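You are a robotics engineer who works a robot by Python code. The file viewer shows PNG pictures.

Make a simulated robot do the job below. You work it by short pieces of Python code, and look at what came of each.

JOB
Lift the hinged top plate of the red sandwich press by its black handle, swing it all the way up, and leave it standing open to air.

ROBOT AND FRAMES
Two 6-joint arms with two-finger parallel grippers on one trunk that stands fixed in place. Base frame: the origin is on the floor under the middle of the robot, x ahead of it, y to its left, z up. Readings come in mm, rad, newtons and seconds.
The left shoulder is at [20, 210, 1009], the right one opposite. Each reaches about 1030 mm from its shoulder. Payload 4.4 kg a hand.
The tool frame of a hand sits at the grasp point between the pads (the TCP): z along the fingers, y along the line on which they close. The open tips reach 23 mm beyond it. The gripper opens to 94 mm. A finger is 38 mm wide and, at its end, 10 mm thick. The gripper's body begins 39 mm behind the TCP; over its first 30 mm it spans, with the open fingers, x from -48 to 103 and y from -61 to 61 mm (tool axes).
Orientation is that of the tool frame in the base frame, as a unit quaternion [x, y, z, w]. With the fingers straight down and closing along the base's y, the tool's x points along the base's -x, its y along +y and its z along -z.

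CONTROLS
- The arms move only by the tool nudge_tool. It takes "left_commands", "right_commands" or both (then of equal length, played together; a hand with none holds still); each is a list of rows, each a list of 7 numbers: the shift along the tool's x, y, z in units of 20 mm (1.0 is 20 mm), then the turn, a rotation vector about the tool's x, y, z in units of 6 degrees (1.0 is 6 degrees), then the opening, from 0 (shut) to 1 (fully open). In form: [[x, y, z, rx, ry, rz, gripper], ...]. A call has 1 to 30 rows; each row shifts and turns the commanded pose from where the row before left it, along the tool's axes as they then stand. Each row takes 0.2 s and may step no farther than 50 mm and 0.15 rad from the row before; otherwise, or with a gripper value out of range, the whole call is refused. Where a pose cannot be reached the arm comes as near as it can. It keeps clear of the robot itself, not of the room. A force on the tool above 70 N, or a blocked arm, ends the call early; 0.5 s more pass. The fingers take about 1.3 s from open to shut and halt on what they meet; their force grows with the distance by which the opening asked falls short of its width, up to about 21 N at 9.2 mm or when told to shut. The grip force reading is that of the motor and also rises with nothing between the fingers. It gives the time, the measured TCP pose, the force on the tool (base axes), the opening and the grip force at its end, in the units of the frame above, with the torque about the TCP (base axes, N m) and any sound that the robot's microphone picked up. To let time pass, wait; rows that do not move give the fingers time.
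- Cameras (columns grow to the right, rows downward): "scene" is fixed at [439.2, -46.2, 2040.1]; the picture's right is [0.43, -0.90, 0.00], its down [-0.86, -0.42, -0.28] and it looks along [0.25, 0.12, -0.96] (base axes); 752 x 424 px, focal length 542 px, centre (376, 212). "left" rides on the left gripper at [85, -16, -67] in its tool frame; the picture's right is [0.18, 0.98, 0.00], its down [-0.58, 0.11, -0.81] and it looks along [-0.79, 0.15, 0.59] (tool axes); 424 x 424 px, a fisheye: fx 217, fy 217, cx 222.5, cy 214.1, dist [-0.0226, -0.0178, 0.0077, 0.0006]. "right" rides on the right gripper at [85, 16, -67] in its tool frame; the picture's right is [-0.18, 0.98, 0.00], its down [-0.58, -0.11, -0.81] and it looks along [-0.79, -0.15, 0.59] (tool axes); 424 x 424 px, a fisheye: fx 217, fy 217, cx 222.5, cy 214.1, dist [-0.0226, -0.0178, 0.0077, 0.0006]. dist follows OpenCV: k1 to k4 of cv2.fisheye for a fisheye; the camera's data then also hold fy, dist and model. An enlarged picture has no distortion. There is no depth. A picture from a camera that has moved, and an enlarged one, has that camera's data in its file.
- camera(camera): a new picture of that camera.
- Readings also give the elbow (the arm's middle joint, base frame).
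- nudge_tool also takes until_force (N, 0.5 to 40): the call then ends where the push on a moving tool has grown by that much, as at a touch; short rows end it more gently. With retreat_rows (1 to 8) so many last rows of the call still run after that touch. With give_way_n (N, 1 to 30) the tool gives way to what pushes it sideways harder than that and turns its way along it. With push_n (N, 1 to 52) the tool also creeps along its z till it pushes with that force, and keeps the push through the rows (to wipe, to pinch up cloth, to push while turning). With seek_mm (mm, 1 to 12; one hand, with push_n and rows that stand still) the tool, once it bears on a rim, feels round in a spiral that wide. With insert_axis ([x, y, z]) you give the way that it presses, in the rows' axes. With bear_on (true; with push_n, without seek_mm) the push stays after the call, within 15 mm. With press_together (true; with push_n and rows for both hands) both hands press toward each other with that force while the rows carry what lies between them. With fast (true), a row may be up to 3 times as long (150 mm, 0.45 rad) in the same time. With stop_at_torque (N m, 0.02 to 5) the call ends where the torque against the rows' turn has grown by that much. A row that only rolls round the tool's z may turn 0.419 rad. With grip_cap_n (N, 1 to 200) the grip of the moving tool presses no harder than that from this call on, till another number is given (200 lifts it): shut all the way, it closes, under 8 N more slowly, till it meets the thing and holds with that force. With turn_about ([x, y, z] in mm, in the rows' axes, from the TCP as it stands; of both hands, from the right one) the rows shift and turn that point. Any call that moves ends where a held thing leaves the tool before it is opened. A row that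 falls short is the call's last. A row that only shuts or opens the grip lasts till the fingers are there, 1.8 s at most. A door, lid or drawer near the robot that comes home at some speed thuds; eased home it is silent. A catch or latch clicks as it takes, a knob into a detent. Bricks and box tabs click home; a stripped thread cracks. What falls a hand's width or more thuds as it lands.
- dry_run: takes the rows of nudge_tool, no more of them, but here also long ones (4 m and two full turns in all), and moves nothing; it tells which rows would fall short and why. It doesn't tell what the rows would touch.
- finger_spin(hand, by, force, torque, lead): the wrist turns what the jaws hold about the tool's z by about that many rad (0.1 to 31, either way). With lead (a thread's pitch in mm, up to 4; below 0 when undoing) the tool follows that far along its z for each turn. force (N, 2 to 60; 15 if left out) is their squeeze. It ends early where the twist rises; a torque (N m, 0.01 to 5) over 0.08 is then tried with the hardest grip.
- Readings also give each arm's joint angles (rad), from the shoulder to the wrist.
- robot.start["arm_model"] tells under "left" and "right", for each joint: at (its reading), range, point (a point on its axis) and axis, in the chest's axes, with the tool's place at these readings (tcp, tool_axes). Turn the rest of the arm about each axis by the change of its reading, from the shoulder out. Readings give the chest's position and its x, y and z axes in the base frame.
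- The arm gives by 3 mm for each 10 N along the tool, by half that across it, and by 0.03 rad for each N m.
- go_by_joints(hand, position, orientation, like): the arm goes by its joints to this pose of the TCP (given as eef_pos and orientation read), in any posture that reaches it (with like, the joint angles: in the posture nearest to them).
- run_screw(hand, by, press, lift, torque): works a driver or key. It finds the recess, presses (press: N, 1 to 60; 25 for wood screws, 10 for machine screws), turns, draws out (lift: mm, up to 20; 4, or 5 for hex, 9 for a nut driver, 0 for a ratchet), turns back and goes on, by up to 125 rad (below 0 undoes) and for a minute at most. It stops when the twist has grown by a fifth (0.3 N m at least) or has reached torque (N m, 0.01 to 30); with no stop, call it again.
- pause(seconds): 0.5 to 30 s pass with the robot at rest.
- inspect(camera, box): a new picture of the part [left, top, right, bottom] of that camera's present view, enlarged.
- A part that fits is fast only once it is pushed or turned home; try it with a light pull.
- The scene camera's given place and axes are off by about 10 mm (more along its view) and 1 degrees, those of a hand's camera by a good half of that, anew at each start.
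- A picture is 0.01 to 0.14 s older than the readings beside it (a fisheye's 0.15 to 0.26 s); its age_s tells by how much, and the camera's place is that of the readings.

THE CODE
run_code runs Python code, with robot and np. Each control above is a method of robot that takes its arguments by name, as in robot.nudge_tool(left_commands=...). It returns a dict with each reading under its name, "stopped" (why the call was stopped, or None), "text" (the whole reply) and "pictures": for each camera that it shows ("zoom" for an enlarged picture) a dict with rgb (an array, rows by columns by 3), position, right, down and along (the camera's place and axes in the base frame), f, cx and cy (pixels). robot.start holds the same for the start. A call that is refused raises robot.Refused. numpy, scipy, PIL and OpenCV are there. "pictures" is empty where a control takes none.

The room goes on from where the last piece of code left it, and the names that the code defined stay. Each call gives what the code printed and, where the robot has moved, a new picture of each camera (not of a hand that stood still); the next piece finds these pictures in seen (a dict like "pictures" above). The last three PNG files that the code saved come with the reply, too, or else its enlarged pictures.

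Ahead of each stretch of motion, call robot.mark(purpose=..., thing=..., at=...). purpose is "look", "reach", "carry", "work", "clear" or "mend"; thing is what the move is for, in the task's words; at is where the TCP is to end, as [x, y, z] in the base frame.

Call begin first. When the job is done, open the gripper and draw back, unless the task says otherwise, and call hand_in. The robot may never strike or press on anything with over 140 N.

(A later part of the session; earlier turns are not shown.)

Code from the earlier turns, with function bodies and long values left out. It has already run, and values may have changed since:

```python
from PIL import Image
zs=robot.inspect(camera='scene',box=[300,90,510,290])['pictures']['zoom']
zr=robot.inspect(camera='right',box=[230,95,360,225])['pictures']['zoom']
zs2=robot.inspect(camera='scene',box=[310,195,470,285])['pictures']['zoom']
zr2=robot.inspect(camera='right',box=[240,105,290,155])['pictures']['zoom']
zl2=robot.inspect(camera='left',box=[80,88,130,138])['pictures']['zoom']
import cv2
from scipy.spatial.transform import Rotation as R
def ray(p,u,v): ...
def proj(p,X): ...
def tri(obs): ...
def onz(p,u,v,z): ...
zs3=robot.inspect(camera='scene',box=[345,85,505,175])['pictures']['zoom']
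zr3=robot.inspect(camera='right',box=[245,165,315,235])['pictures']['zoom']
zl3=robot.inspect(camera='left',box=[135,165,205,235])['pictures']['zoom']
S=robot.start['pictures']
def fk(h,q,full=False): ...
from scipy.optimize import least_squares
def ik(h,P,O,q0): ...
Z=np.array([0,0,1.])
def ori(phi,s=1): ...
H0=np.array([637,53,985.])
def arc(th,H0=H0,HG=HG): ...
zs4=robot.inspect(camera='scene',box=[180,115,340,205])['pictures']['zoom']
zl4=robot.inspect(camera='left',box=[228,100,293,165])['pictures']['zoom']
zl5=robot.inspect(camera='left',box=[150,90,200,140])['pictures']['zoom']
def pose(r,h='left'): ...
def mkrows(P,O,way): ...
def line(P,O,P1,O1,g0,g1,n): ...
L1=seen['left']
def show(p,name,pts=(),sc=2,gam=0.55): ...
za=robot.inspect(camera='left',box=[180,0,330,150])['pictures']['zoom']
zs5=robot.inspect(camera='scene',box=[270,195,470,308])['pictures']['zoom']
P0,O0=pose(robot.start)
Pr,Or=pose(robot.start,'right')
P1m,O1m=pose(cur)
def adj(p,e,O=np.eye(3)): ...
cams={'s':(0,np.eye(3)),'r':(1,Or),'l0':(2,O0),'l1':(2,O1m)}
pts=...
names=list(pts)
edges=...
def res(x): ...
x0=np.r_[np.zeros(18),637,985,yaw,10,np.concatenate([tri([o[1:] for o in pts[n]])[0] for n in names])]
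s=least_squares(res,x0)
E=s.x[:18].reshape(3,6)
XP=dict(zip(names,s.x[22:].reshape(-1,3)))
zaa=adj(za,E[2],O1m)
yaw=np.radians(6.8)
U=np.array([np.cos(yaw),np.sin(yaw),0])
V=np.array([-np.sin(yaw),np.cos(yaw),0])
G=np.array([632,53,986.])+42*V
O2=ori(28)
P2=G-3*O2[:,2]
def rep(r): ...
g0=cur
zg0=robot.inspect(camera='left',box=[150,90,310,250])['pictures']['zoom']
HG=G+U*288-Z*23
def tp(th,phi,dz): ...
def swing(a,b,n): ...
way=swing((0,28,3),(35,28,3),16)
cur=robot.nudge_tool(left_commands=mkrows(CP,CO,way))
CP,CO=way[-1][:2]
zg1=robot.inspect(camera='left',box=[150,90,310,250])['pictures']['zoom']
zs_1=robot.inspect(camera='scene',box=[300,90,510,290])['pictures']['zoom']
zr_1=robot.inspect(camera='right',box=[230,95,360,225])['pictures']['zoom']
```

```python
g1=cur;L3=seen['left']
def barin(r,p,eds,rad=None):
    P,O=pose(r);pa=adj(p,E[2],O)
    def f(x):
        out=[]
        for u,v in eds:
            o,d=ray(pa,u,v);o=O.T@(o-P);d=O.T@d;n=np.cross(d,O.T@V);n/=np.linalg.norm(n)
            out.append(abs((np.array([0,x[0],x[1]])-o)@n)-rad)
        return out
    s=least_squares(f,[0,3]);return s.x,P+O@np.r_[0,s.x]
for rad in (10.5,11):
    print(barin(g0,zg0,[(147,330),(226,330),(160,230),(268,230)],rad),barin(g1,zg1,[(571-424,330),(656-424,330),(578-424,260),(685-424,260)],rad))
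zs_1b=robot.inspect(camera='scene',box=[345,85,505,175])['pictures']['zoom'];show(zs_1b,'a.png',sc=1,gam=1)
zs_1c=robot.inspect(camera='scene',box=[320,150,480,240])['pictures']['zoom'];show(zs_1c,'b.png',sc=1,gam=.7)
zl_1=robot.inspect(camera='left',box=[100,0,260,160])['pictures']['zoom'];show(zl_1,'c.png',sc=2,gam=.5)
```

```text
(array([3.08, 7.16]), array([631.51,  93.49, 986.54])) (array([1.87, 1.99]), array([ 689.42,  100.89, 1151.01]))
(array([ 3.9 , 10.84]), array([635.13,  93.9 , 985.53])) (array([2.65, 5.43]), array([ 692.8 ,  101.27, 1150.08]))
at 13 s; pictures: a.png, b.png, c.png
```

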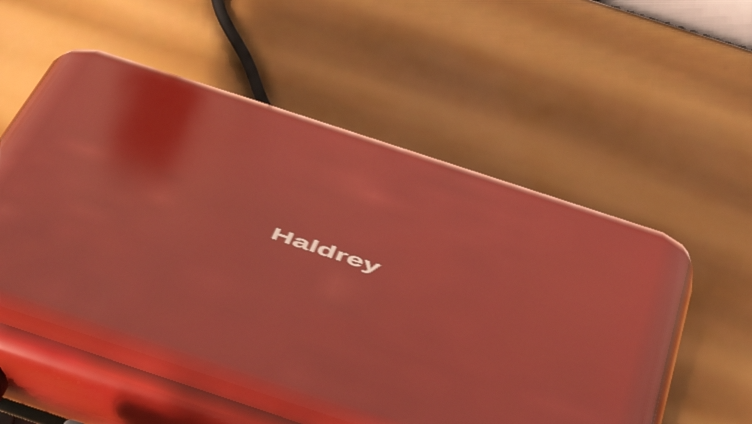

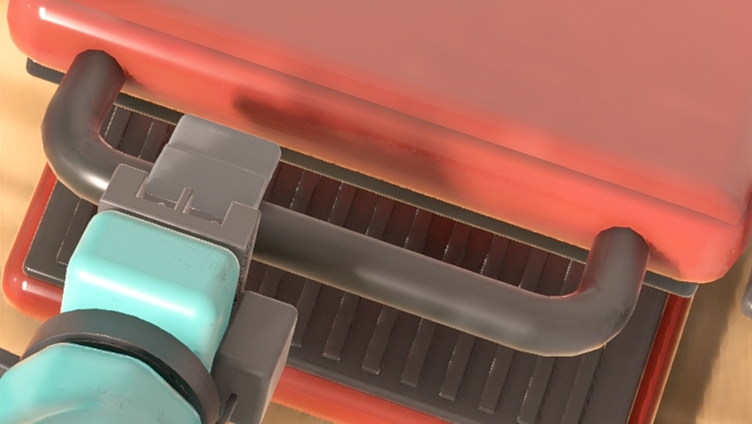

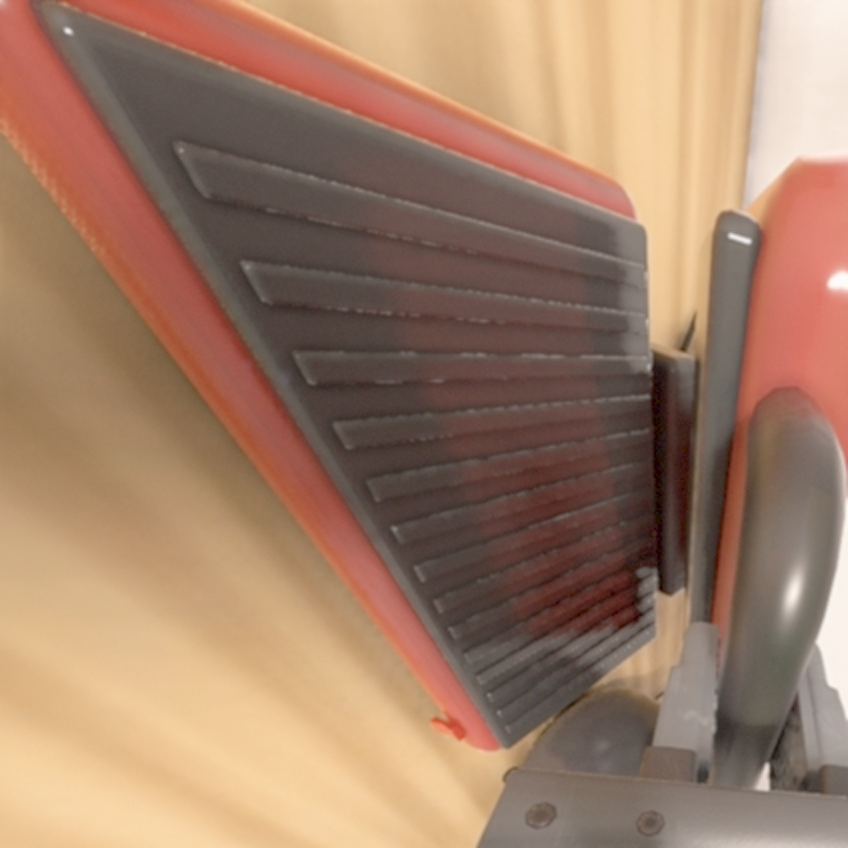

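```python
sa=lambda p:adj(p,E[0])
dB=np.array([57.9,7.4,164.5]);du,dz=dB@U,dB[2]
for hu in (270,280,290,300,310):
    hz=dz/2-(hu-du/2)*du/dz;Hh=G+U*hu+Z*hz
    th=np.degrees(2*np.arcsin(np.hypot(du,dz)/2/np.hypot(hu,hz)))
    out=[]
    for zl_ in (1014,1022):
        lg=onz(sa(zs),374,178,zl_);out.append(proj(sa(zs_1b),arc(th,lg,Hh))-[326,251])
    print(hu,round(hz,1),round(th,1),out, proj(sa(zs_1c),arc(th,XP['bR'],Hh)))
for z in (975,985,995): print(z,[(round((onz(sa(zs3),u,v,z)-G)@U),round((onz(sa(zs3),u,v,z)-G)@V)) for u,v in [(380,160),(540,232),(203,124),(380,206),(600,279)]])
HG=G+U*290-Z*10.4
q=cur['left_joint angles']
for th,phi,d in [(35,28,0),(50,26,3),(70,18,6),(85,10,8),(90,6,8),(95,3,8),(100,0,8),(103,0,10),(105,0,12),(108,0,14),(110,0,16)]:
    p,o=tp(th,phi,d);q,e=ik('left',p,o,q);print(th,phi,p,q,round(e,1))
```

```text
270 -3.2 37.7 [array([-10.3 ,  32.39]), array([-5.8 , 19.45])] [571.76 325.95]
280 -6.7 36.3 [array([-8.26, 24.72]), array([-3.87, 12.06])] [571.84 325.74]
290 -10.3 35.0 [array([-6.41, 17.69]), array([-2.13,  5.29])] [571.91 325.54]
300 -13.8 33.8 [array([-4.72, 11.21]), array([-0.54, -0.93])] [571.98 325.37]
310 -17.4 32.7 [array([-3.17,  5.23]), array([ 0.9 , -6.67])] [572.03 325.2 ]
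975 [(316, -48), (306, -127), (306, 35), (294, -55), (293, -159)]
985 [(311, -48), (301, -127), (302, 33), (289, -55), (288, -159)]
995 [(306, -49), (296, -127), (297, 32), (285, -56), (283, -158)]
35 28 [ 685.03  101.62 1150.46] [-0.29  0.45  0.    2.04 -2.2   0.67  0.62] 0.0
50 26 [ 735.12  107.59 1205.75] [-0.3   0.48  0.    1.85 -2.05  0.61  0.42] 0.0
70 18 [ 820.54  117.78 1253.52] [-0.27  0.61  0.    1.55 -2.09  0.55  0.37] 0.0
85 10 [ 892.35  126.34 1266.79] [-0.21  0.75  0.    1.27 -2.24  0.5   0.43] 0.0
90 6 [ 917.41  129.33 1266.44] [-0.19  0.82  0.    1.17 -2.35  0.48  0.51] 0.0
95 3 [ 942.44  132.32 1264.01] [-0.17  0.89  0.    1.04 -2.4   0.46  0.54] 0.0
100 0 [ 967.22  135.27 1259.39] [-0.16  0.97  0.    0.89 -2.45  0.43  0.57] 0.0
103 0 [ 979.9   136.78 1255.83] [-0.15  1.02  0.    0.81 -2.4   0.4   0.51] 0.0
105 0 [ 987.58  137.7  1253.03] [-0.15  1.05  0.    0.75 -2.36  0.38  0.47] 0.0
108 0 [ 999.89  139.17 1248.19] [-0.15  1.12  0.    0.64 -2.27  0.35  0.37] 0.0
110 0 [1007.29  140.05 1244.55] [-0.15  1.17  0.    0.55 -2.17  0.32  0.27] 0.0
at 13 s; pictures: none, as the robot has not moved
```

```python
HG=G+U*295-Z*12
way=swing((34.4,28,-2),(78,14,6),20)
off=CP-tp(34.4,28,-2)[0];print(off)
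way=[(p+off*max(0,1-(i+1)/6),o,g) for i,(p,o,g) in enumerate(way)]
cur=robot.nudge_tool(left_commands=mkrows(CP,CO,way));CP,CO=way[-1][:2];rep(cur)
g2=cur
zg2=robot.inspect(camera='left',box=[150,90,310,250])['pictures']['zoom'];show(zg2,'a.png',sc=2,gam=.5)
zs_2=robot.inspect(camera='scene',box=[330,40,530,153])['pictures']['zoom'];show(zs_2,'b.png',[arc(78,G,HG)+V*s for s in (-120,-80,40)],sc=1,gam=.8)
```

```text
[ 2.47  0.29 -1.19]
None 16.9 [865.7, 120.1, 1268.5] [0.527, 0.587, 0.46, 0.408] F [-1.2, -3.6, 0.7] M [0.18, 0.14, -0.2] w 21.8 12.1 cmd [ 864.92  123.07 1266.5 ] []
at 17 s; pictures: scene, left, a.png, b.png
```

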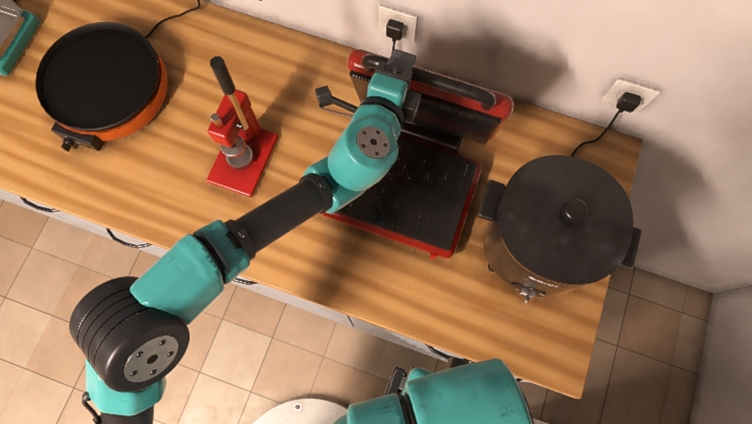

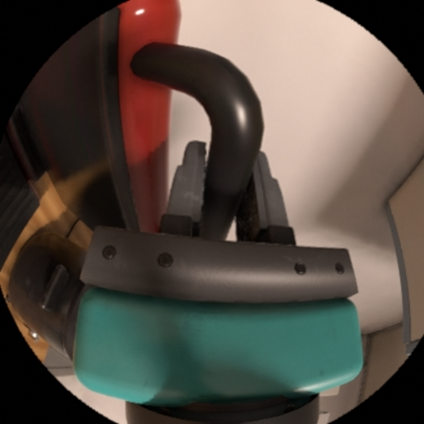

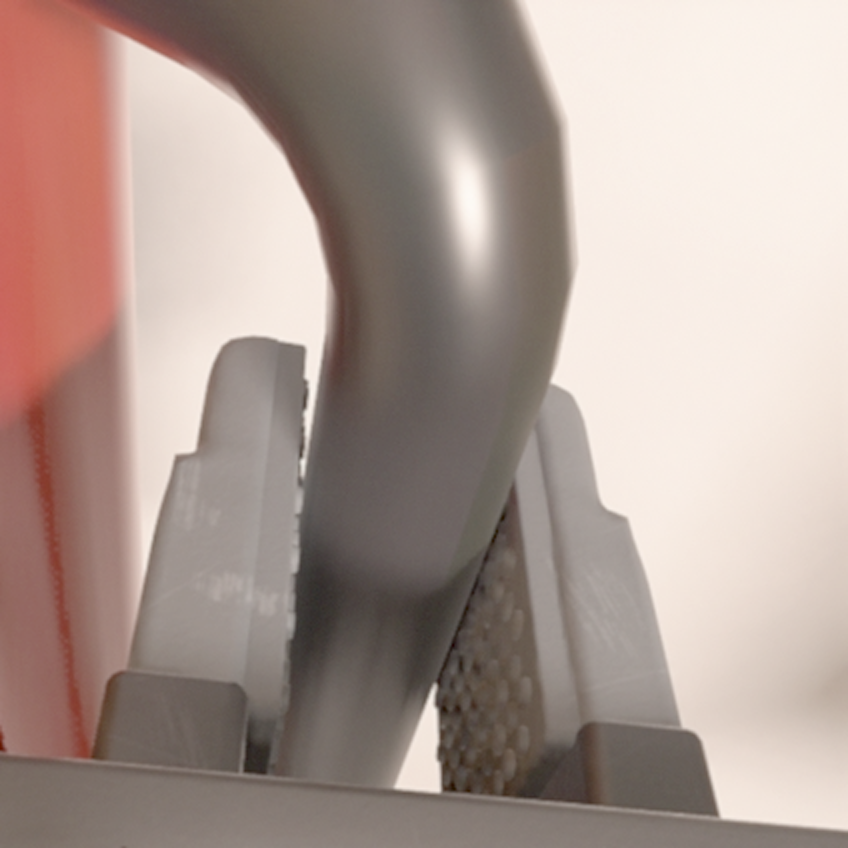

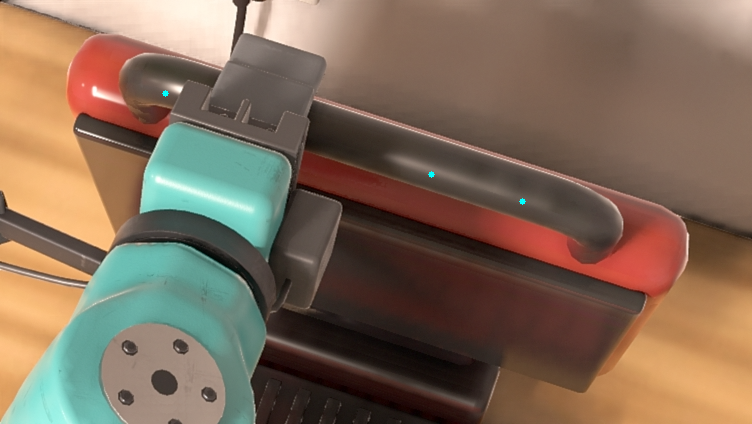

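```python
b2=barin(g2,zg2,[(291/2,330),(447/2,330),(308/2,230),(521/2,230)],10.5);print(b2)
B=[np.array([631.51,93.49,986.54]),np.array([689.42,100.89,1151.01]),b2[1]]
uz=np.array([[(b-B[0])@U,(b-B[0])[2]] for b in B])
c=np.linalg.solve(2*uz[1:],(uz[1:]**2).sum(1));print('centre',c,'radial err',np.hypot(*(uz[2]-[295,-12]))-np.hypot(295,12))
L4=seen['left'];P,O=pose(cur)
def lidpt(a,b,v,th): return arc(th,G+U*a+Z*b+V*v,HG)
show(adj(L4,E[2],O),'a.png',[lidpt(a,b,v,78) for a,b in[(60,-16),(60,-8),(50,0),(50,20)] for v in(-30,0,30,60)],gam=.5)
for th,phi,d in [(90,5,7),(100,-2,9),(105,-5,10),(110,-8,11),(115,-10,12)]:
    p,o=tp(th,phi,d);q,e=ik('left',p,o,cur['left_joint angles'])
    print(th,[ (o.T@(lidpt(a,b,0,th)-p))[1:].round() for a,b in[(50,0),(60,-16),(75,-16)]],p,q,round(e,1))
```

```text
(array([0.72, 7.39]), array([ 872.99,  120.93, 1267.4 ]))
centre [299.75 -13.8 ] radial err 2.188334199845542
90 [array([-50.,  11.]), array([-61.,  -4.]), array([-76.,  -2.])] [ 924.94  130.23 1269.61] [-0.19  0.84  0.    1.12 -2.36  0.47  0.51] 0.0
100 [array([-49.,  -1.]), array([-55., -19.]), array([-70., -22.])] [ 973.62  136.03 1262.12] [-0.15  1.    0.    0.84 -2.5   0.42  0.6 ] 0.0
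105 [array([-47.,  -7.]), array([-51., -26.]), array([-65., -31.])] [ 997.38  138.87 1254.97] [-0.13  1.11  0.    0.64 -2.51  0.37  0.6 ] 0.0
110 [array([-44., -12.]), array([-45., -31.]), array([-59., -38.])] [1020.52  141.63 1245.57] [-0.13  1.31  0.    0.28 -2.35  0.26  0.41] 5.5
115 [array([-41., -17.]), array([-40., -36.]), array([-52., -44.])] [1042.81  144.28 1234.21] [-0.1   1.33  0.    0.26 -2.52  0.26  0.58] 25.1
at 17 s; pictures: a.png
```

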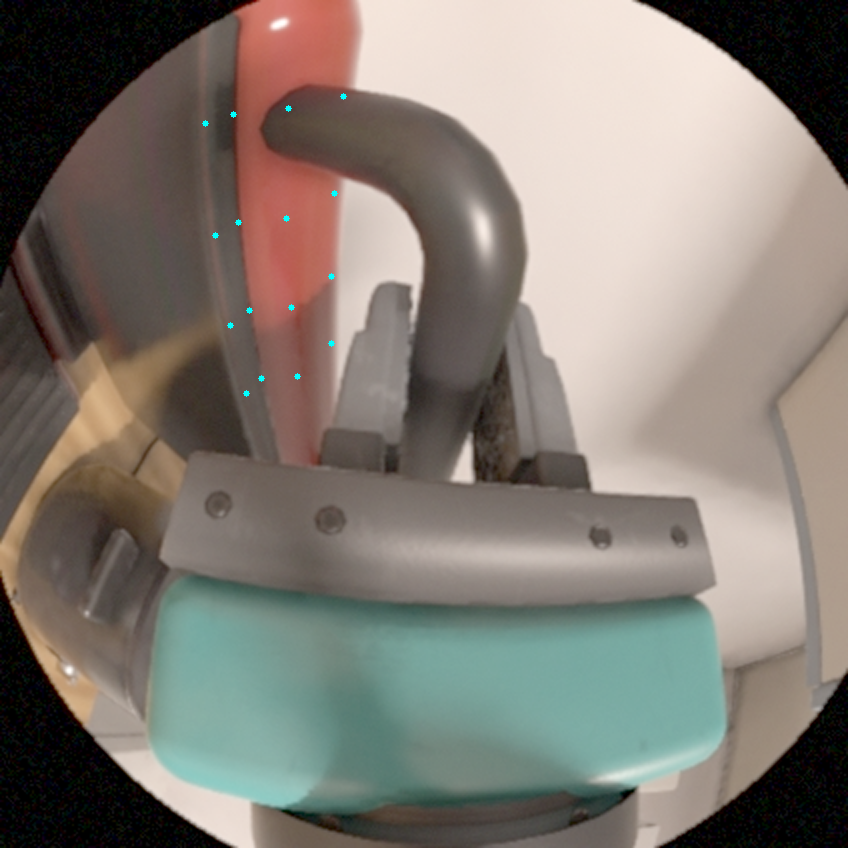

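```python
HG2=G+U*298-Z*15
Bc=CP+6*CO[:,2]
def tp2(th):
    phi=np.interp(th,[78,92,108],[14,5,1]);d=np.interp(th,[78,108],[6,9]);o=ori(phi)
    return arc(th-78,Bc,HG2)-d*o[:,2]-V*np.interp(th,[78,88,108],[0,1.2,2.0]),o
way=[(*tp2(th),0) for th in np.arange(79,108.1,1.0)]
print(way[-1][0],ik('left',*way[-1][:2],cur['left_joint angles']))
rows=mkrows(CP,CO,way)
dr=robot.dry_run(left_commands=rows)['text'];print(dr)
if 'every row' not in dr: way=way[:-2];rows=rows[:-2]
cur=robot.nudge_tool(left_commands=rows,until_force=5);CP,CO=way[-1][:2];rep(cur)
g3=cur
zg3=robot.inspect(camera='left',box=[150,90,310,250])['pictures']['zoom'];show(zg3,'a.png',sc=2,gam=.5)
zs_3=robot.inspect(camera='scene',box=[330,10,530,123])['pictures']['zoom'];show(zs_3,'b.png',sc=1,gam=.8)
```

```text
[1014.99  138.95 1252.11] (array([-0.19,  1.26,  0.  ,  0.35, -1.79,  0.31, -0.13]), np.float64(4.1326935106259155))
left hand would fall short: row 30 (row 30: the arm is stretched; short by 6.0 mm and 0.0 rad; no clear posture reaches the last pose from here)
stopped in row 6 (left hand): the force on the tool changed by as much as was asked; the commanded pose now lies on the row's line, as far along as the tool got 18.6 [885.6, 123.4, 1270.9] [0.517, 0.576, 0.475, 0.42] F [1.0, -1.1, -1.2] M [0.02, -0.12, -0.01] w 21.8 11.2 cmd [1005.39  137.89 1255.55] ["stopped in row 6 (left hand): the force on the tool changed by as much as was asked; the commanded pose now lies on the row's line, as far along as the tool got"]
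at 19 s; pictures: scene, left, a.png, b.png
```

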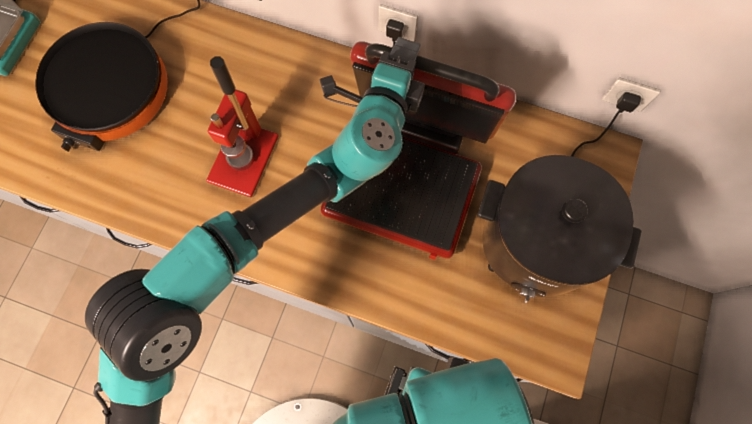

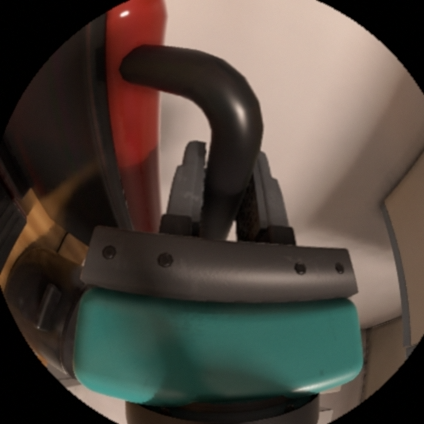

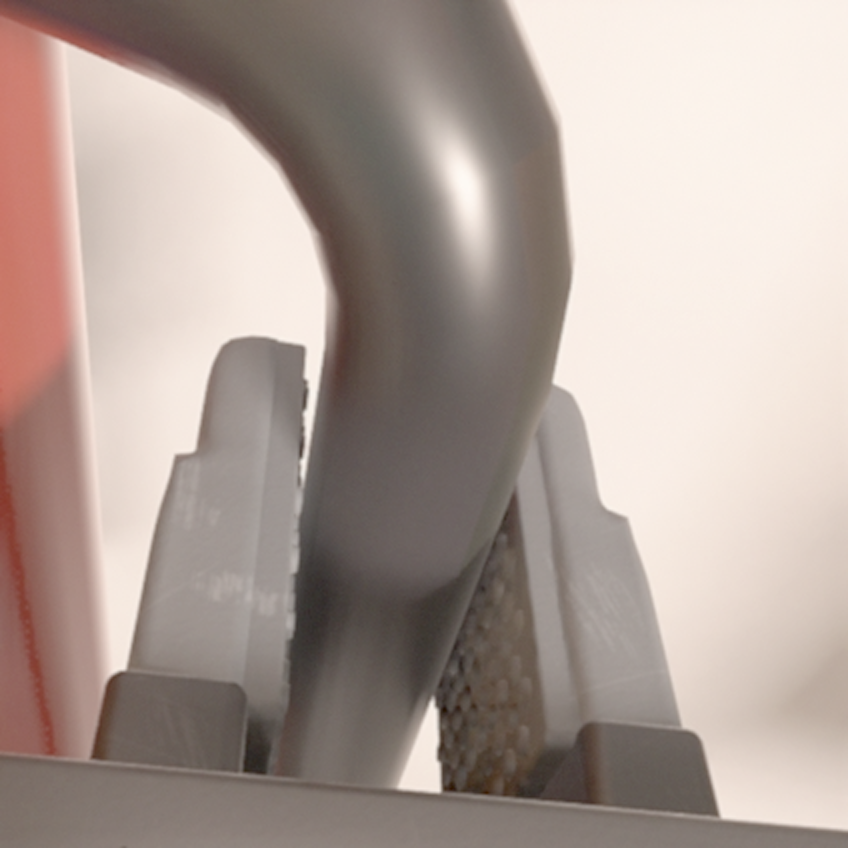

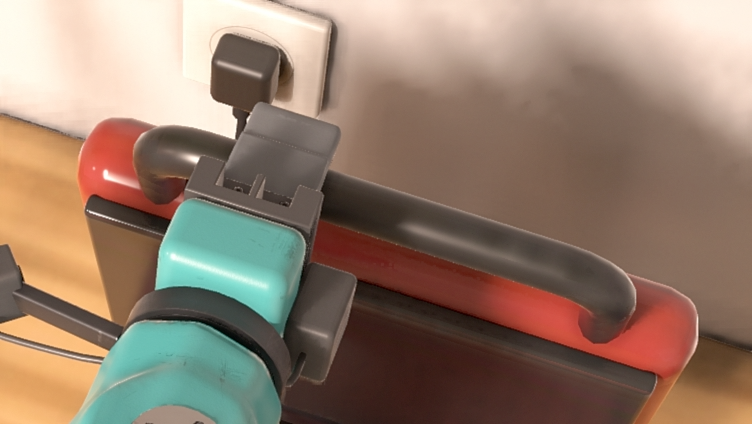

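```python
def th_now(r):
    ts=np.arange(78,112,.05);P=np.array(r['left_eef_pos'])
    return ts[np.argmin([np.linalg.norm(tp2(t)[0]-P) for t in ts])]
def basecheck():
    a=robot.inspect(camera='right',box=[240,105,290,155])['pictures']['zoom']
    b=robot.inspect(camera='scene',box=[400,215,500,272])['pictures']['zoom']
    return a['rgb'],b['rgb']
def shift(a,b):
    f=lambda x:(x[...,0].astype(np.float32)/(x.astype(np.float32).sum(2)+30))
    w=np.eye(2,3,dtype=np.float32)
    return cv2.findTransformECC(f(a),f(b),w,cv2.MOTION_TRANSLATION)[1][:,2]
ref=basecheck()
def ease(t1,uf,step=1.0):
    global cur,CP,CO
    t0=th_now(cur);n=max(1,int(round((t1-t0)/step)))
    way=[(*tp2(t),0) for t in np.linspace(t0,t1,n+1)[1:]]
    cur=robot.nudge_tool(left_commands=mkrows(*tp2(t0),way),until_force=uf);CP,CO=way[-1][:2];rep(cur)
    bc=basecheck();print('from',t0,'to',th_now(cur),'base shift px',shift(ref[0],bc[0]),shift(ref[1],bc[1]))
ease(98,4)
g4=cur
zg4=robot.inspect(camera='left',box=[150,90,310,250])['pictures']['zoom'];show(zg4,'a.png',sc=2,gam=.5)
```

```text
stopped in row 4 (left hand): the force on the tool changed by as much as was asked; the commanded pose now lies on the row's line, as far along as the tool got 19.9 [894.6, 124.1, 1271.6] [0.509, 0.569, 0.484, 0.428] F [0.7, -0.3, 2.3] M [0.08, 0.03, 0.07] w 21.8 11.6 cmd [ 965.98  133.51 1265.79] ["stopped in row 4 (left hand): the force on the tool changed by as much as was asked; the commanded pose now lies on the row's line, as far along as the tool got"]
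from 82.09999999999977 to 83.89999999999966 base shift px [-0.12 -0.01] [-0.01 -0.01]
at 20 s; pictures: scene, left, a.png
```

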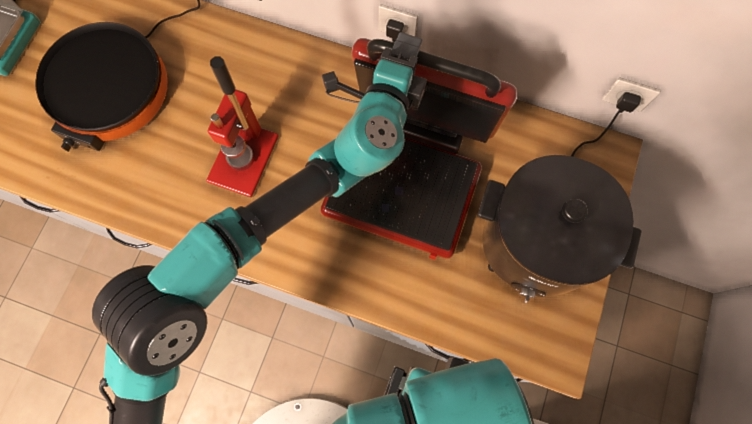

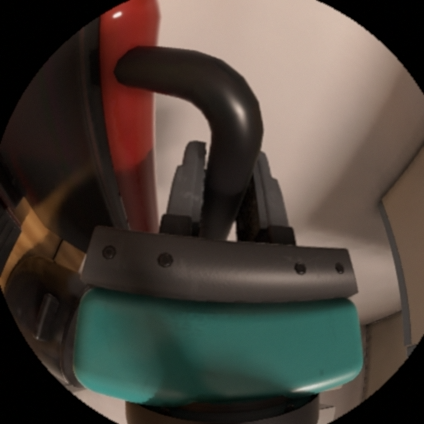

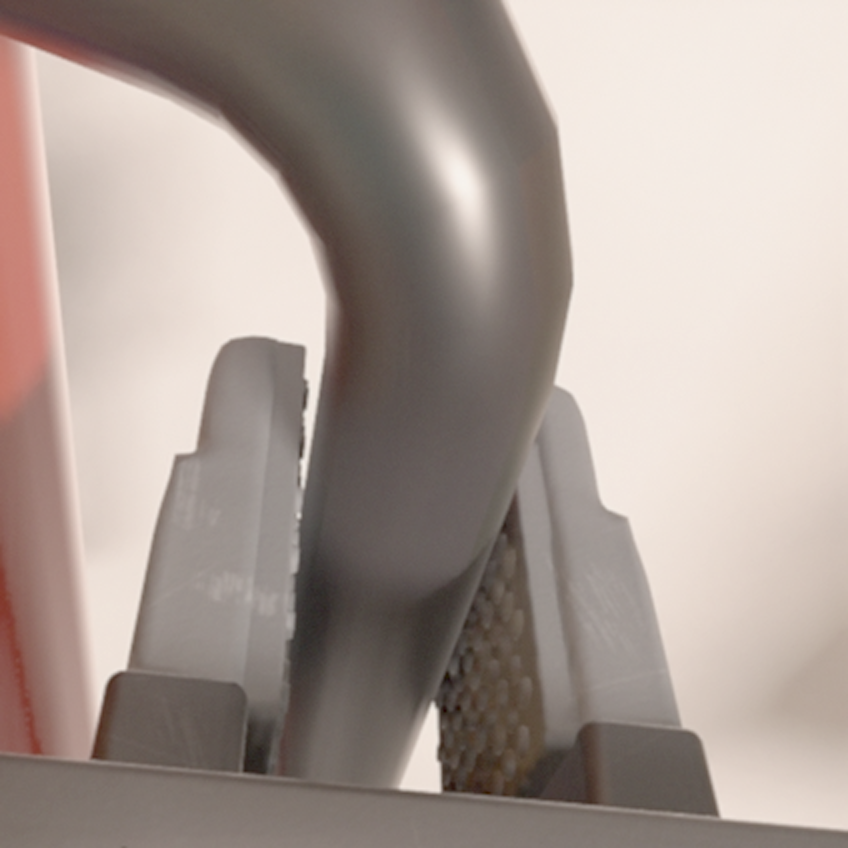

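```python
for g in (g2,g3,g4): print(np.array(g['left_eef_pos'])-tp2(th_now(g))[0],g['left_wrist_force'])
tp2_old=tp2
def tp2(th):
    p,o=tp2_old(th);r=p-HG2;r=r-V*(r@V);r/=np.linalg.norm(r)
    return p+r*max(0,th-84)*0.07,o
ease(97,11)
g5=cur
zg5=robot.inspect(camera='left',box=[150,90,310,250])['pictures']['zoom'];show(zg5,'a.png',sc=2,gam=.5)
```

```text
[ 0.03 -3.04  1.87] [-1.2, -3.6, 0.7]
[ 0.07 -1.63  1.58] [1.0, -1.1, -1.2]
[-0.04 -1.8   1.53] [0.7, -0.3, 2.3]
None 22.9 [961.5, 132.8, 1270.4] [0.486, 0.537, 0.515, 0.458] F [0.4, -0.5, -0.3] M [0.16, 0.12, -0.01] w 21.7 11.9 cmd [ 961.08  132.97 1267.57] []
from 83.89999999999966 to 96.99999999999892 base shift px [ 0.11 -0.1 ] [-0.   -0.06]
at 23 s; pictures: scene, left, a.png
```

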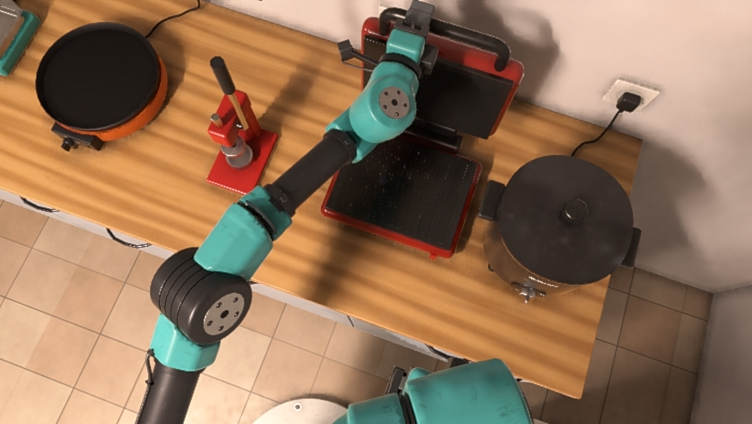

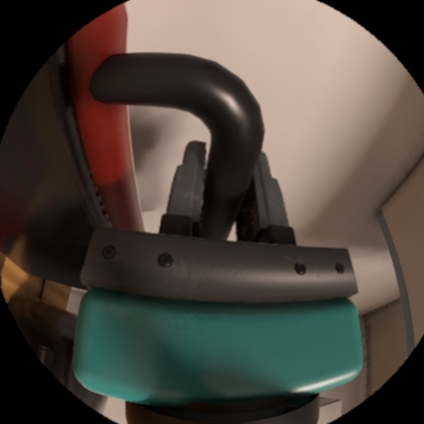

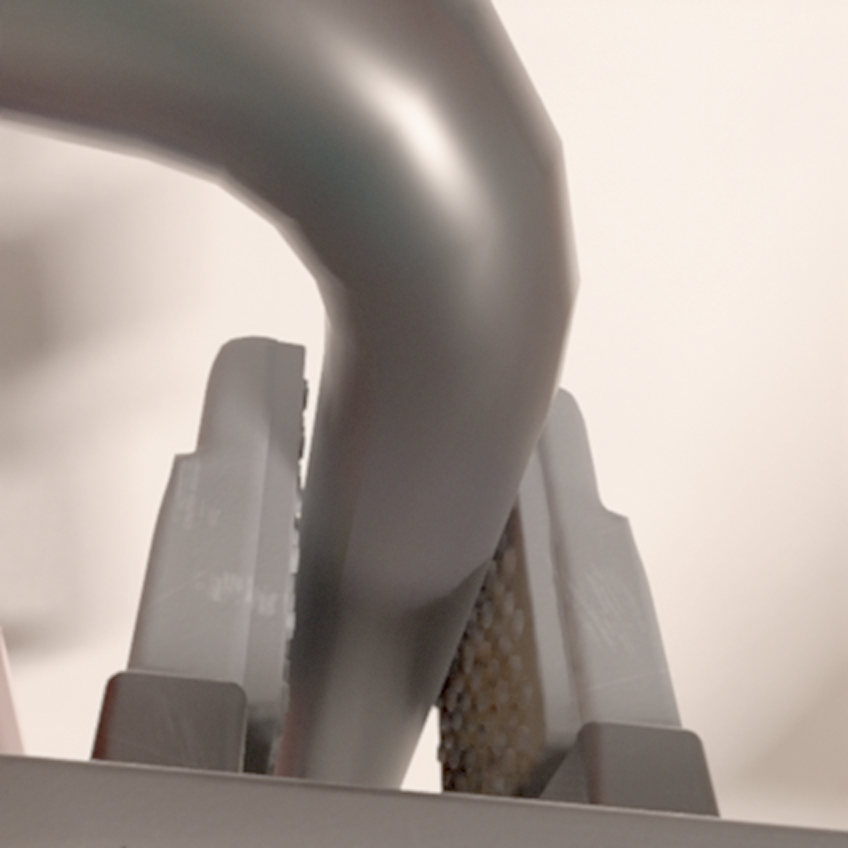

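```python
tp2_b=tp2
def tp2(th):
    p,o=tp2_b(th)
    if th<=97: return p,o
    o2=R.from_rotvec(-V*np.radians((th-97)*0.35)).as_matrix()@o
    return p+5*o[:,2]-5*o2[:,2]+o[:,1]*(th-97)*0.05,o2
print([(t,ik('left',*tp2(t),cur['left_joint angles'])) for t in (104,106,107)])
ease(105,7)
g6=cur
zg6=robot.inspect(camera='left',box=[150,90,310,250])['pictures']['zoom'];show(zg6,'a.png',sc=2,gam=.5)
```

```text
[(104, (array([-0.16,  1.1 ,  0.  ,  0.65, -2.26,  0.35,  0.36]), np.float64(3.8214088870965323e-13))), (106, (array([-0.16,  1.17,  0.  ,  0.52, -2.19,  0.32,  0.28]), np.float64(6.524132247346802e-13))), (107, (array([-0.16,  1.23,  0.  ,  0.4 , -2.07,  0.3 ,  0.15]), np.float64(2.9822211273554247e-12)))]
None 24.9 [1001.9, 135.1, 1260.9] [0.464, 0.516, 0.539, 0.477] F [-3.0, -1.8, -4.1] M [0.14, 0.16, -0.16] w 21.7 11.4 cmd [1000.94  137.4  1258.72] []
from 96.99999999999892 to 104.99999999999847 base shift px [1.4  9.84] [ 4.03 -9.2 ]
at 25 s; pictures: scene, left, a.png
```

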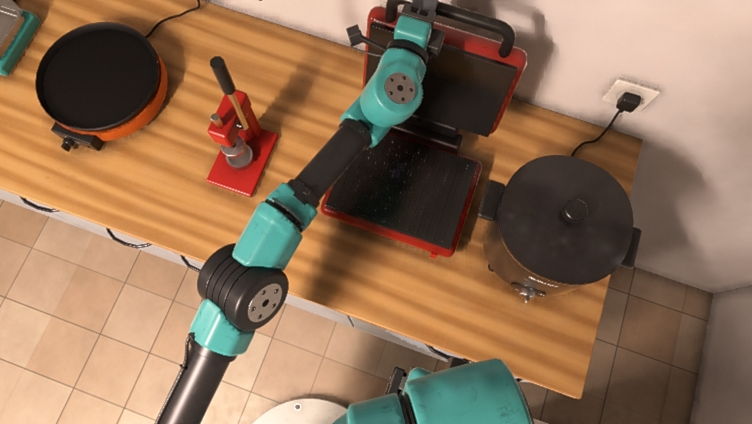

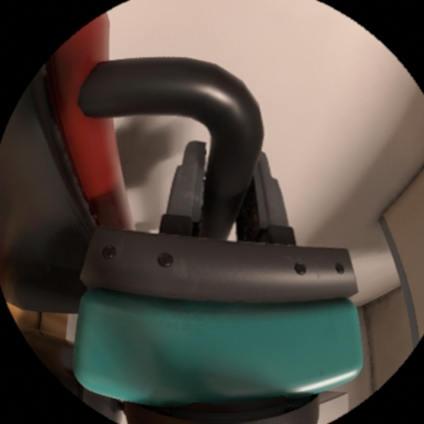

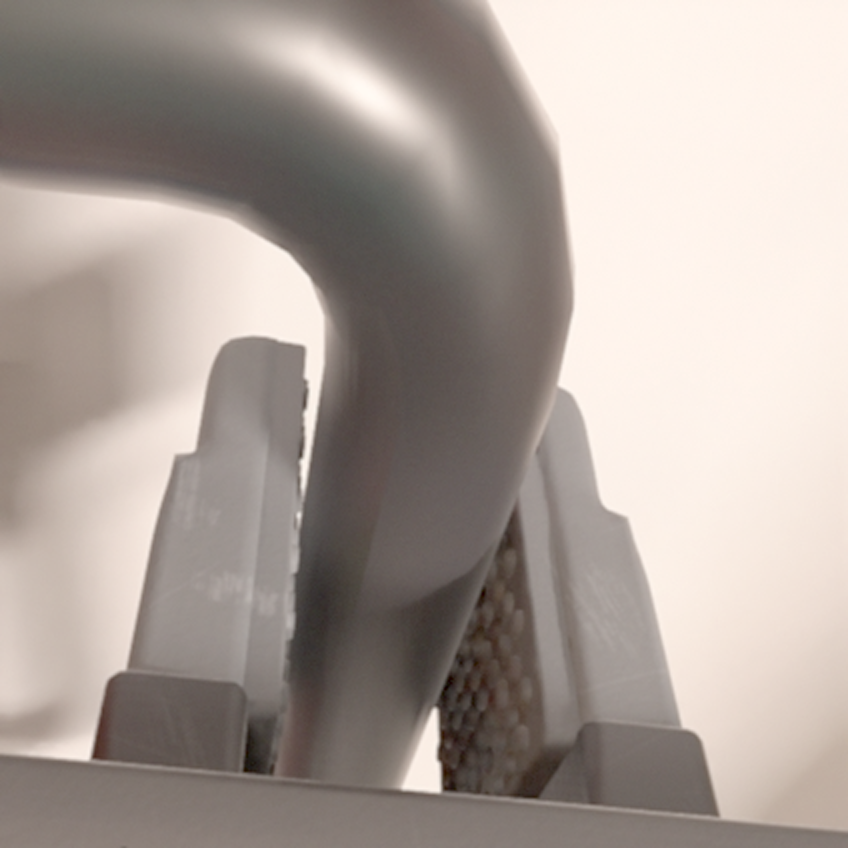

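```python
a=robot.inspect(camera='right',box=[240,105,290,155])['pictures']['zoom']
b=robot.inspect(camera='scene',box=[400,215,500,272])['pictures']['zoom']
aa,bb=adj(a,E[1],Or),adj(b,E[0]);X0=np.array([700,-55,935.])
def basemove():
    bc=basecheck();s=np.r_[shift(ref[0],bc[0]),shift(ref[1],bc[1])]
    J=np.array([np.r_[proj(aa,X0+d)-proj(aa,X0),proj(bb,X0+d)-proj(bb,X0)] for d in (U,V,Z)]).T
    return s,np.linalg.lstsq(J,s,rcond=None)[0],J
print(basemove())
Image.fromarray(np.hstack([ref[0],a['rgb']])).save('a.png');Image.fromarray(np.vstack([ref[1],b['rgb']])).save('b.png')
show(robot.inspect(camera='right',box=[225,100,385,260])['pictures']['zoom'],'c.png',gam=.7)
```

```text
(array([ 1.37,  9.81,  4.04, -9.2 ], dtype=float32), array([ 1.74, -0.08,  4.79]), array([[ 0.22,  2.32,  0.23],
       [ 2.09, -0.49,  1.29],
       [ 1.08, -3.42,  0.38],
       [-3.32, -1.16, -0.74]]))
at 25 s; pictures: a.png, b.png, c.png
```

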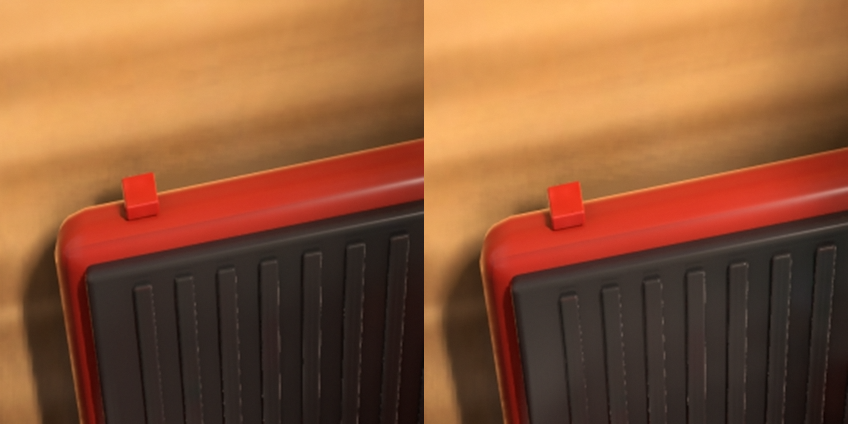

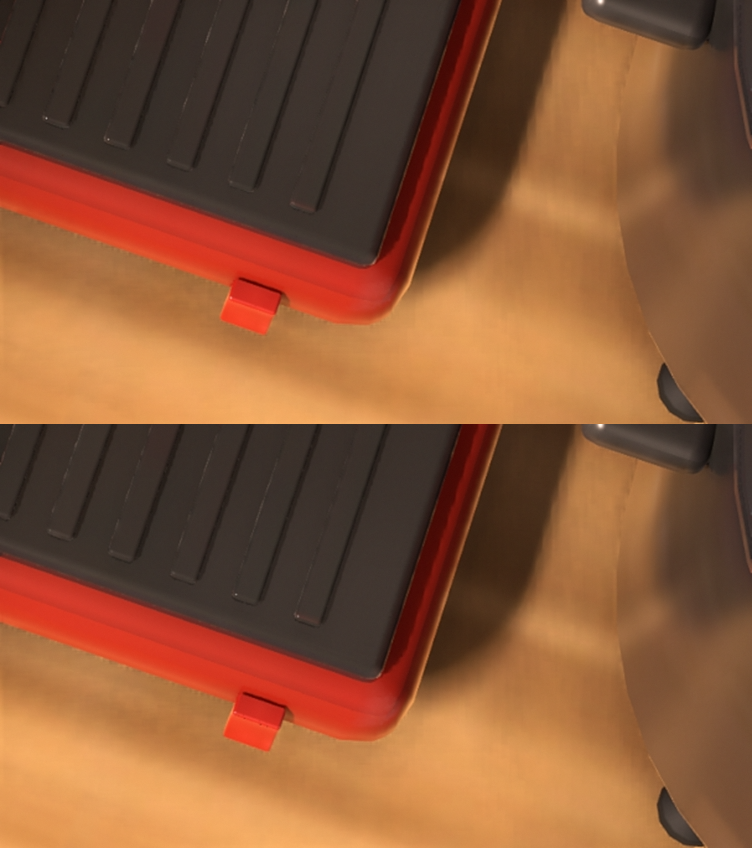

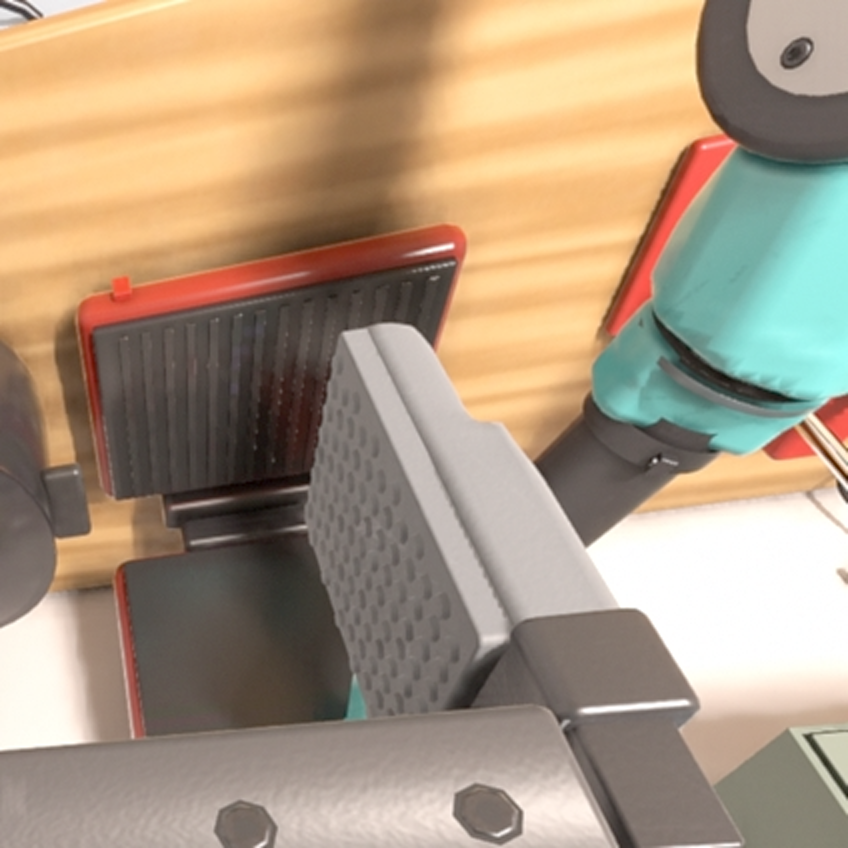

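```python
piv=G+U*250;piv[2]=895
def rock(a):
    Q=R.from_rotvec(-V*np.radians(a)).as_matrix();return piv+Q@(CP-piv)-Z*0.4*a,Q@CO,0
way=[rock(a) for a in (0.25,0.6,0.9,1.12,1.27,1.35)]
robot.mark(purpose='mend',thing='red sandwich press: set its base flat with the top plate at its stop',at=[float(v) for v in way[-1][0]])
cur=robot.nudge_tool(left_commands=mkrows(CP,CO,way));CP,CO=way[-1][:2];rep(cur)
print(basemove()[:2])
```

```text
None 26.3 [992.6, 135.4, 1264.1] [0.455, 0.511, 0.547, 0.483] F [-2.1, -1.0, -3.6] M [0.19, -0.06, 0.05] w 21.9 11.3 cmd [ 992.39  136.38 1261.05] []
(array([ 0.77,  4.08,  1.2 , -2.85], dtype=float32), array([0.22, 0.03, 2.83]))
at 26 s; pictures: scene, left, 064_zoom.png, 065_zoom.png
```

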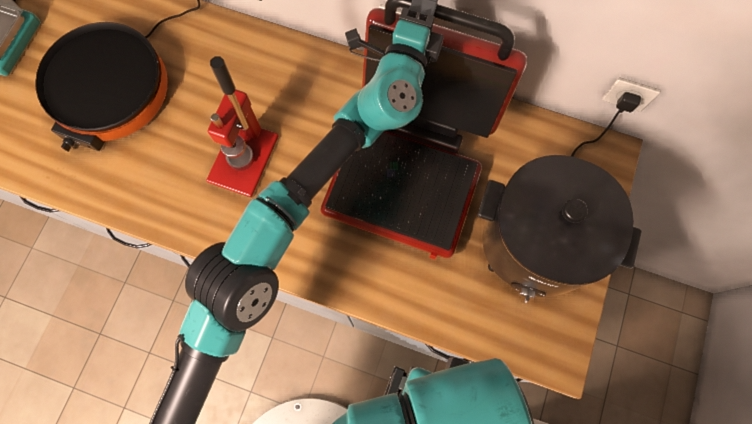

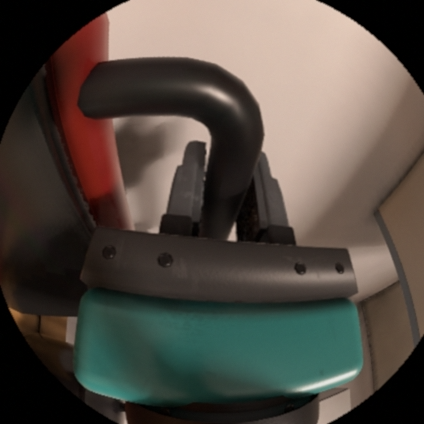

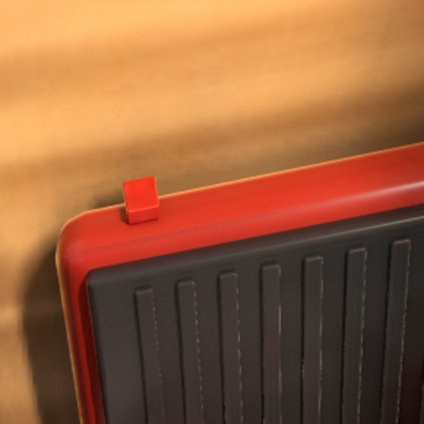

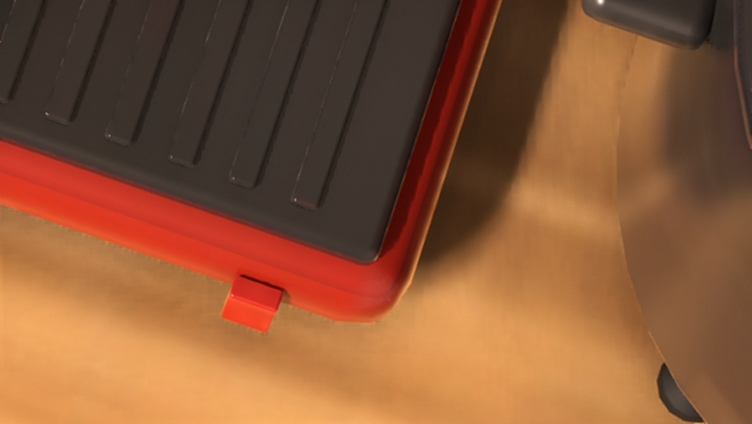

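```python
way=[(p-Z*0.7*a/0.72,o,g) for a in (0.25,0.5,0.65,0.72) for p,o,g in [rock(a)]]
robot.mark(purpose='mend',thing='red sandwich press: set its base flat with the top plate at its stop',at=[float(v) for v in way[-1][0]])
cur=robot.nudge_tool(left_commands=mkrows(CP,CO,way));CP,CO=way[-1][:2];rep(cur)
print(basemove()[:2])
zs_h=robot.inspect(camera='scene',box=[400,0,560,90])['pictures']['zoom']
```

```text
None 27.5 [988.7, 135.3, 1264.4] [0.451, 0.509, 0.55, 0.486] F [1.2, -0.8, -0.9] M [0.19, -0.09, 0.1] w 21.9 11.9 cmd [ 987.81  135.83 1261.51] []
(array([ 0.37,  0.09,  0.  , -0.11], dtype=float32), array([-0.02,  0.05,  0.18]))
at 28 s; pictures: scene, left, 068_zoom.png, 069_zoom.png, 070_zoom.png
```

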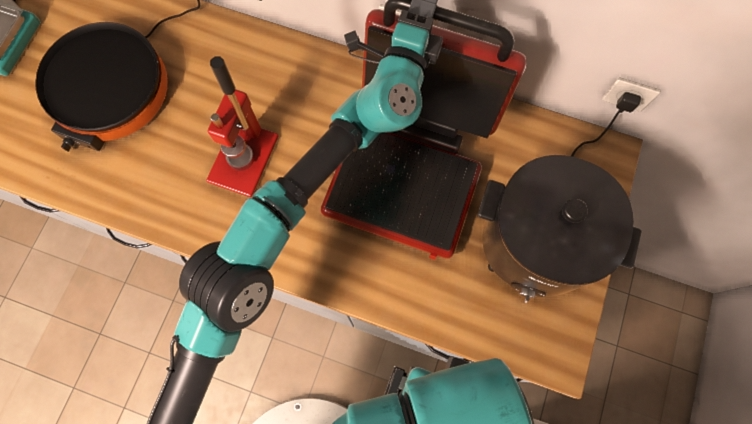

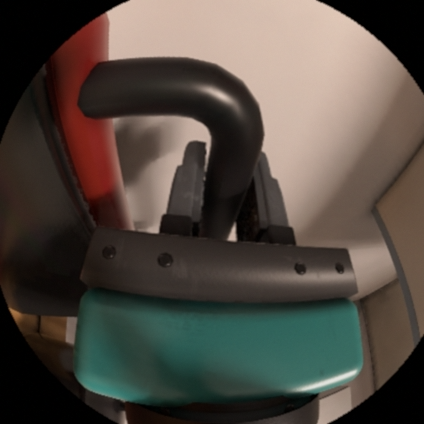

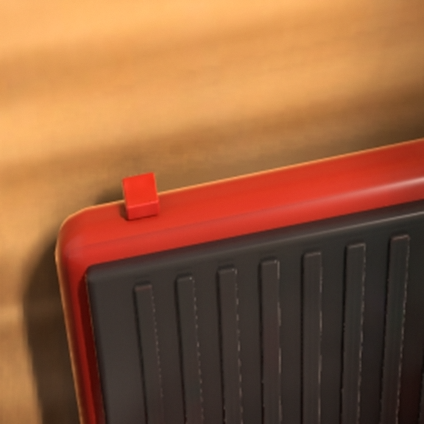

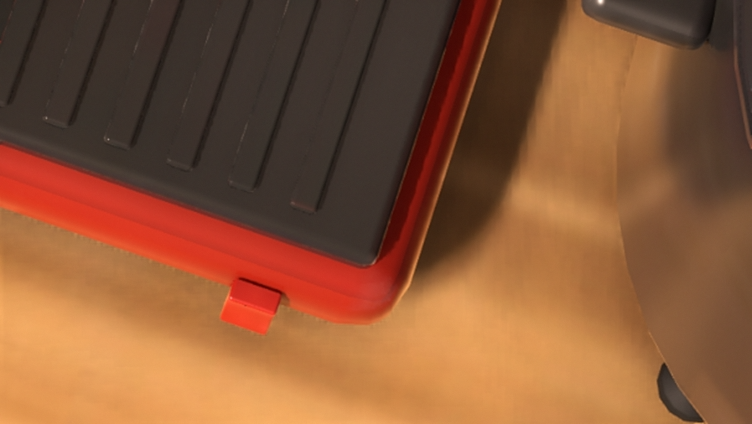

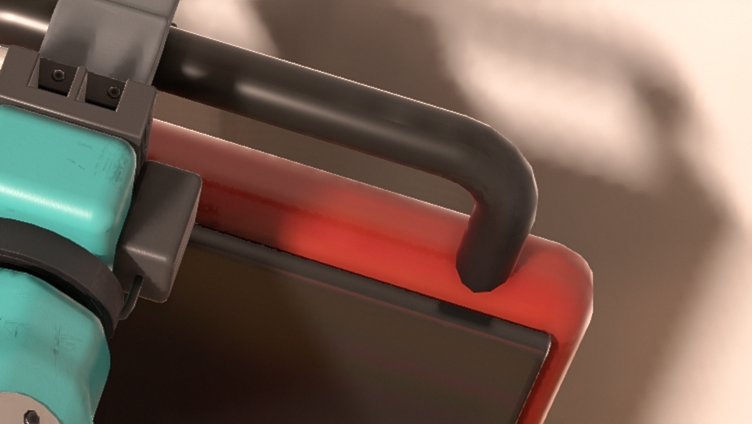

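```python
zt=CO[:,2];Pend=CP-zt*300+Z*55
robot.mark(purpose='clear',thing='black handle of the red sandwich press',at=[float(v) for v in Pend])
cur=robot.nudge_tool(left_commands=[[0,0,0,0,0,0,0.42]]);rep(cur)
if cur['left_width']>34 and np.linalg.norm(cur['left_wrist_force'])<2.5:
    way=[];n=15
    for i in range(1,n+1):
        t=i/n;d=300*t*t*(3-2*t);k=max(0,(d-50)/250)
        way.append((CP-zt*d+Z*55*k**1.5,R.from_rotvec(V*np.radians(20*k)).as_matrix()@CO,0.42+0.58*np.clip((d-110)/170,0,1)))
    cur=robot.nudge_tool(left_commands=mkrows(CP,CO,way));CP,CO=way[-1][:2];rep(cur)
print(basemove()[:2])
zs_h2=robot.inspect(camera='scene',box=[400,0,560,90])['pictures']['zoom'];print('lid shift',shift(zs_h['rgb'][:,300:],zs_h2['rgb'][:,300:]))
Image.fromarray(np.vstack([zs_h['rgb'],zs_h2['rgb']])).save('a.png')
a=robot.inspect(camera='right',box=[240,105,290,155])['pictures']['zoom']
Image.fromarray(np.hstack([zr2['rgb'],a['rgb']])).save('b.png')
```

```text
None 28.9 [989.7, 135.3, 1263.3] [0.452, 0.508, 0.55, 0.485] F [-1.3, 0.8, -0.1] M [0.02, -0.04, 0.01] w 39.9 0.0 cmd [ 987.81  135.83 1261.51] []
None 32.2 [689.4, 100.2, 1294.5] [0.529, 0.596, 0.45, 0.404] F [-0.4, -0.8, -0.3] M [0.0, 0.01, 0.02] w 93.9 0.1 cmd [ 690.37  100.36 1300.19] []
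(array([-0.21,  0.47, -0.05,  0.02], dtype=float32), array([-0.11, -0.02,  0.48]))
lid shift [ 0.32 -1.46]
at 32 s; pictures: scene, left, a.png, b.png
```

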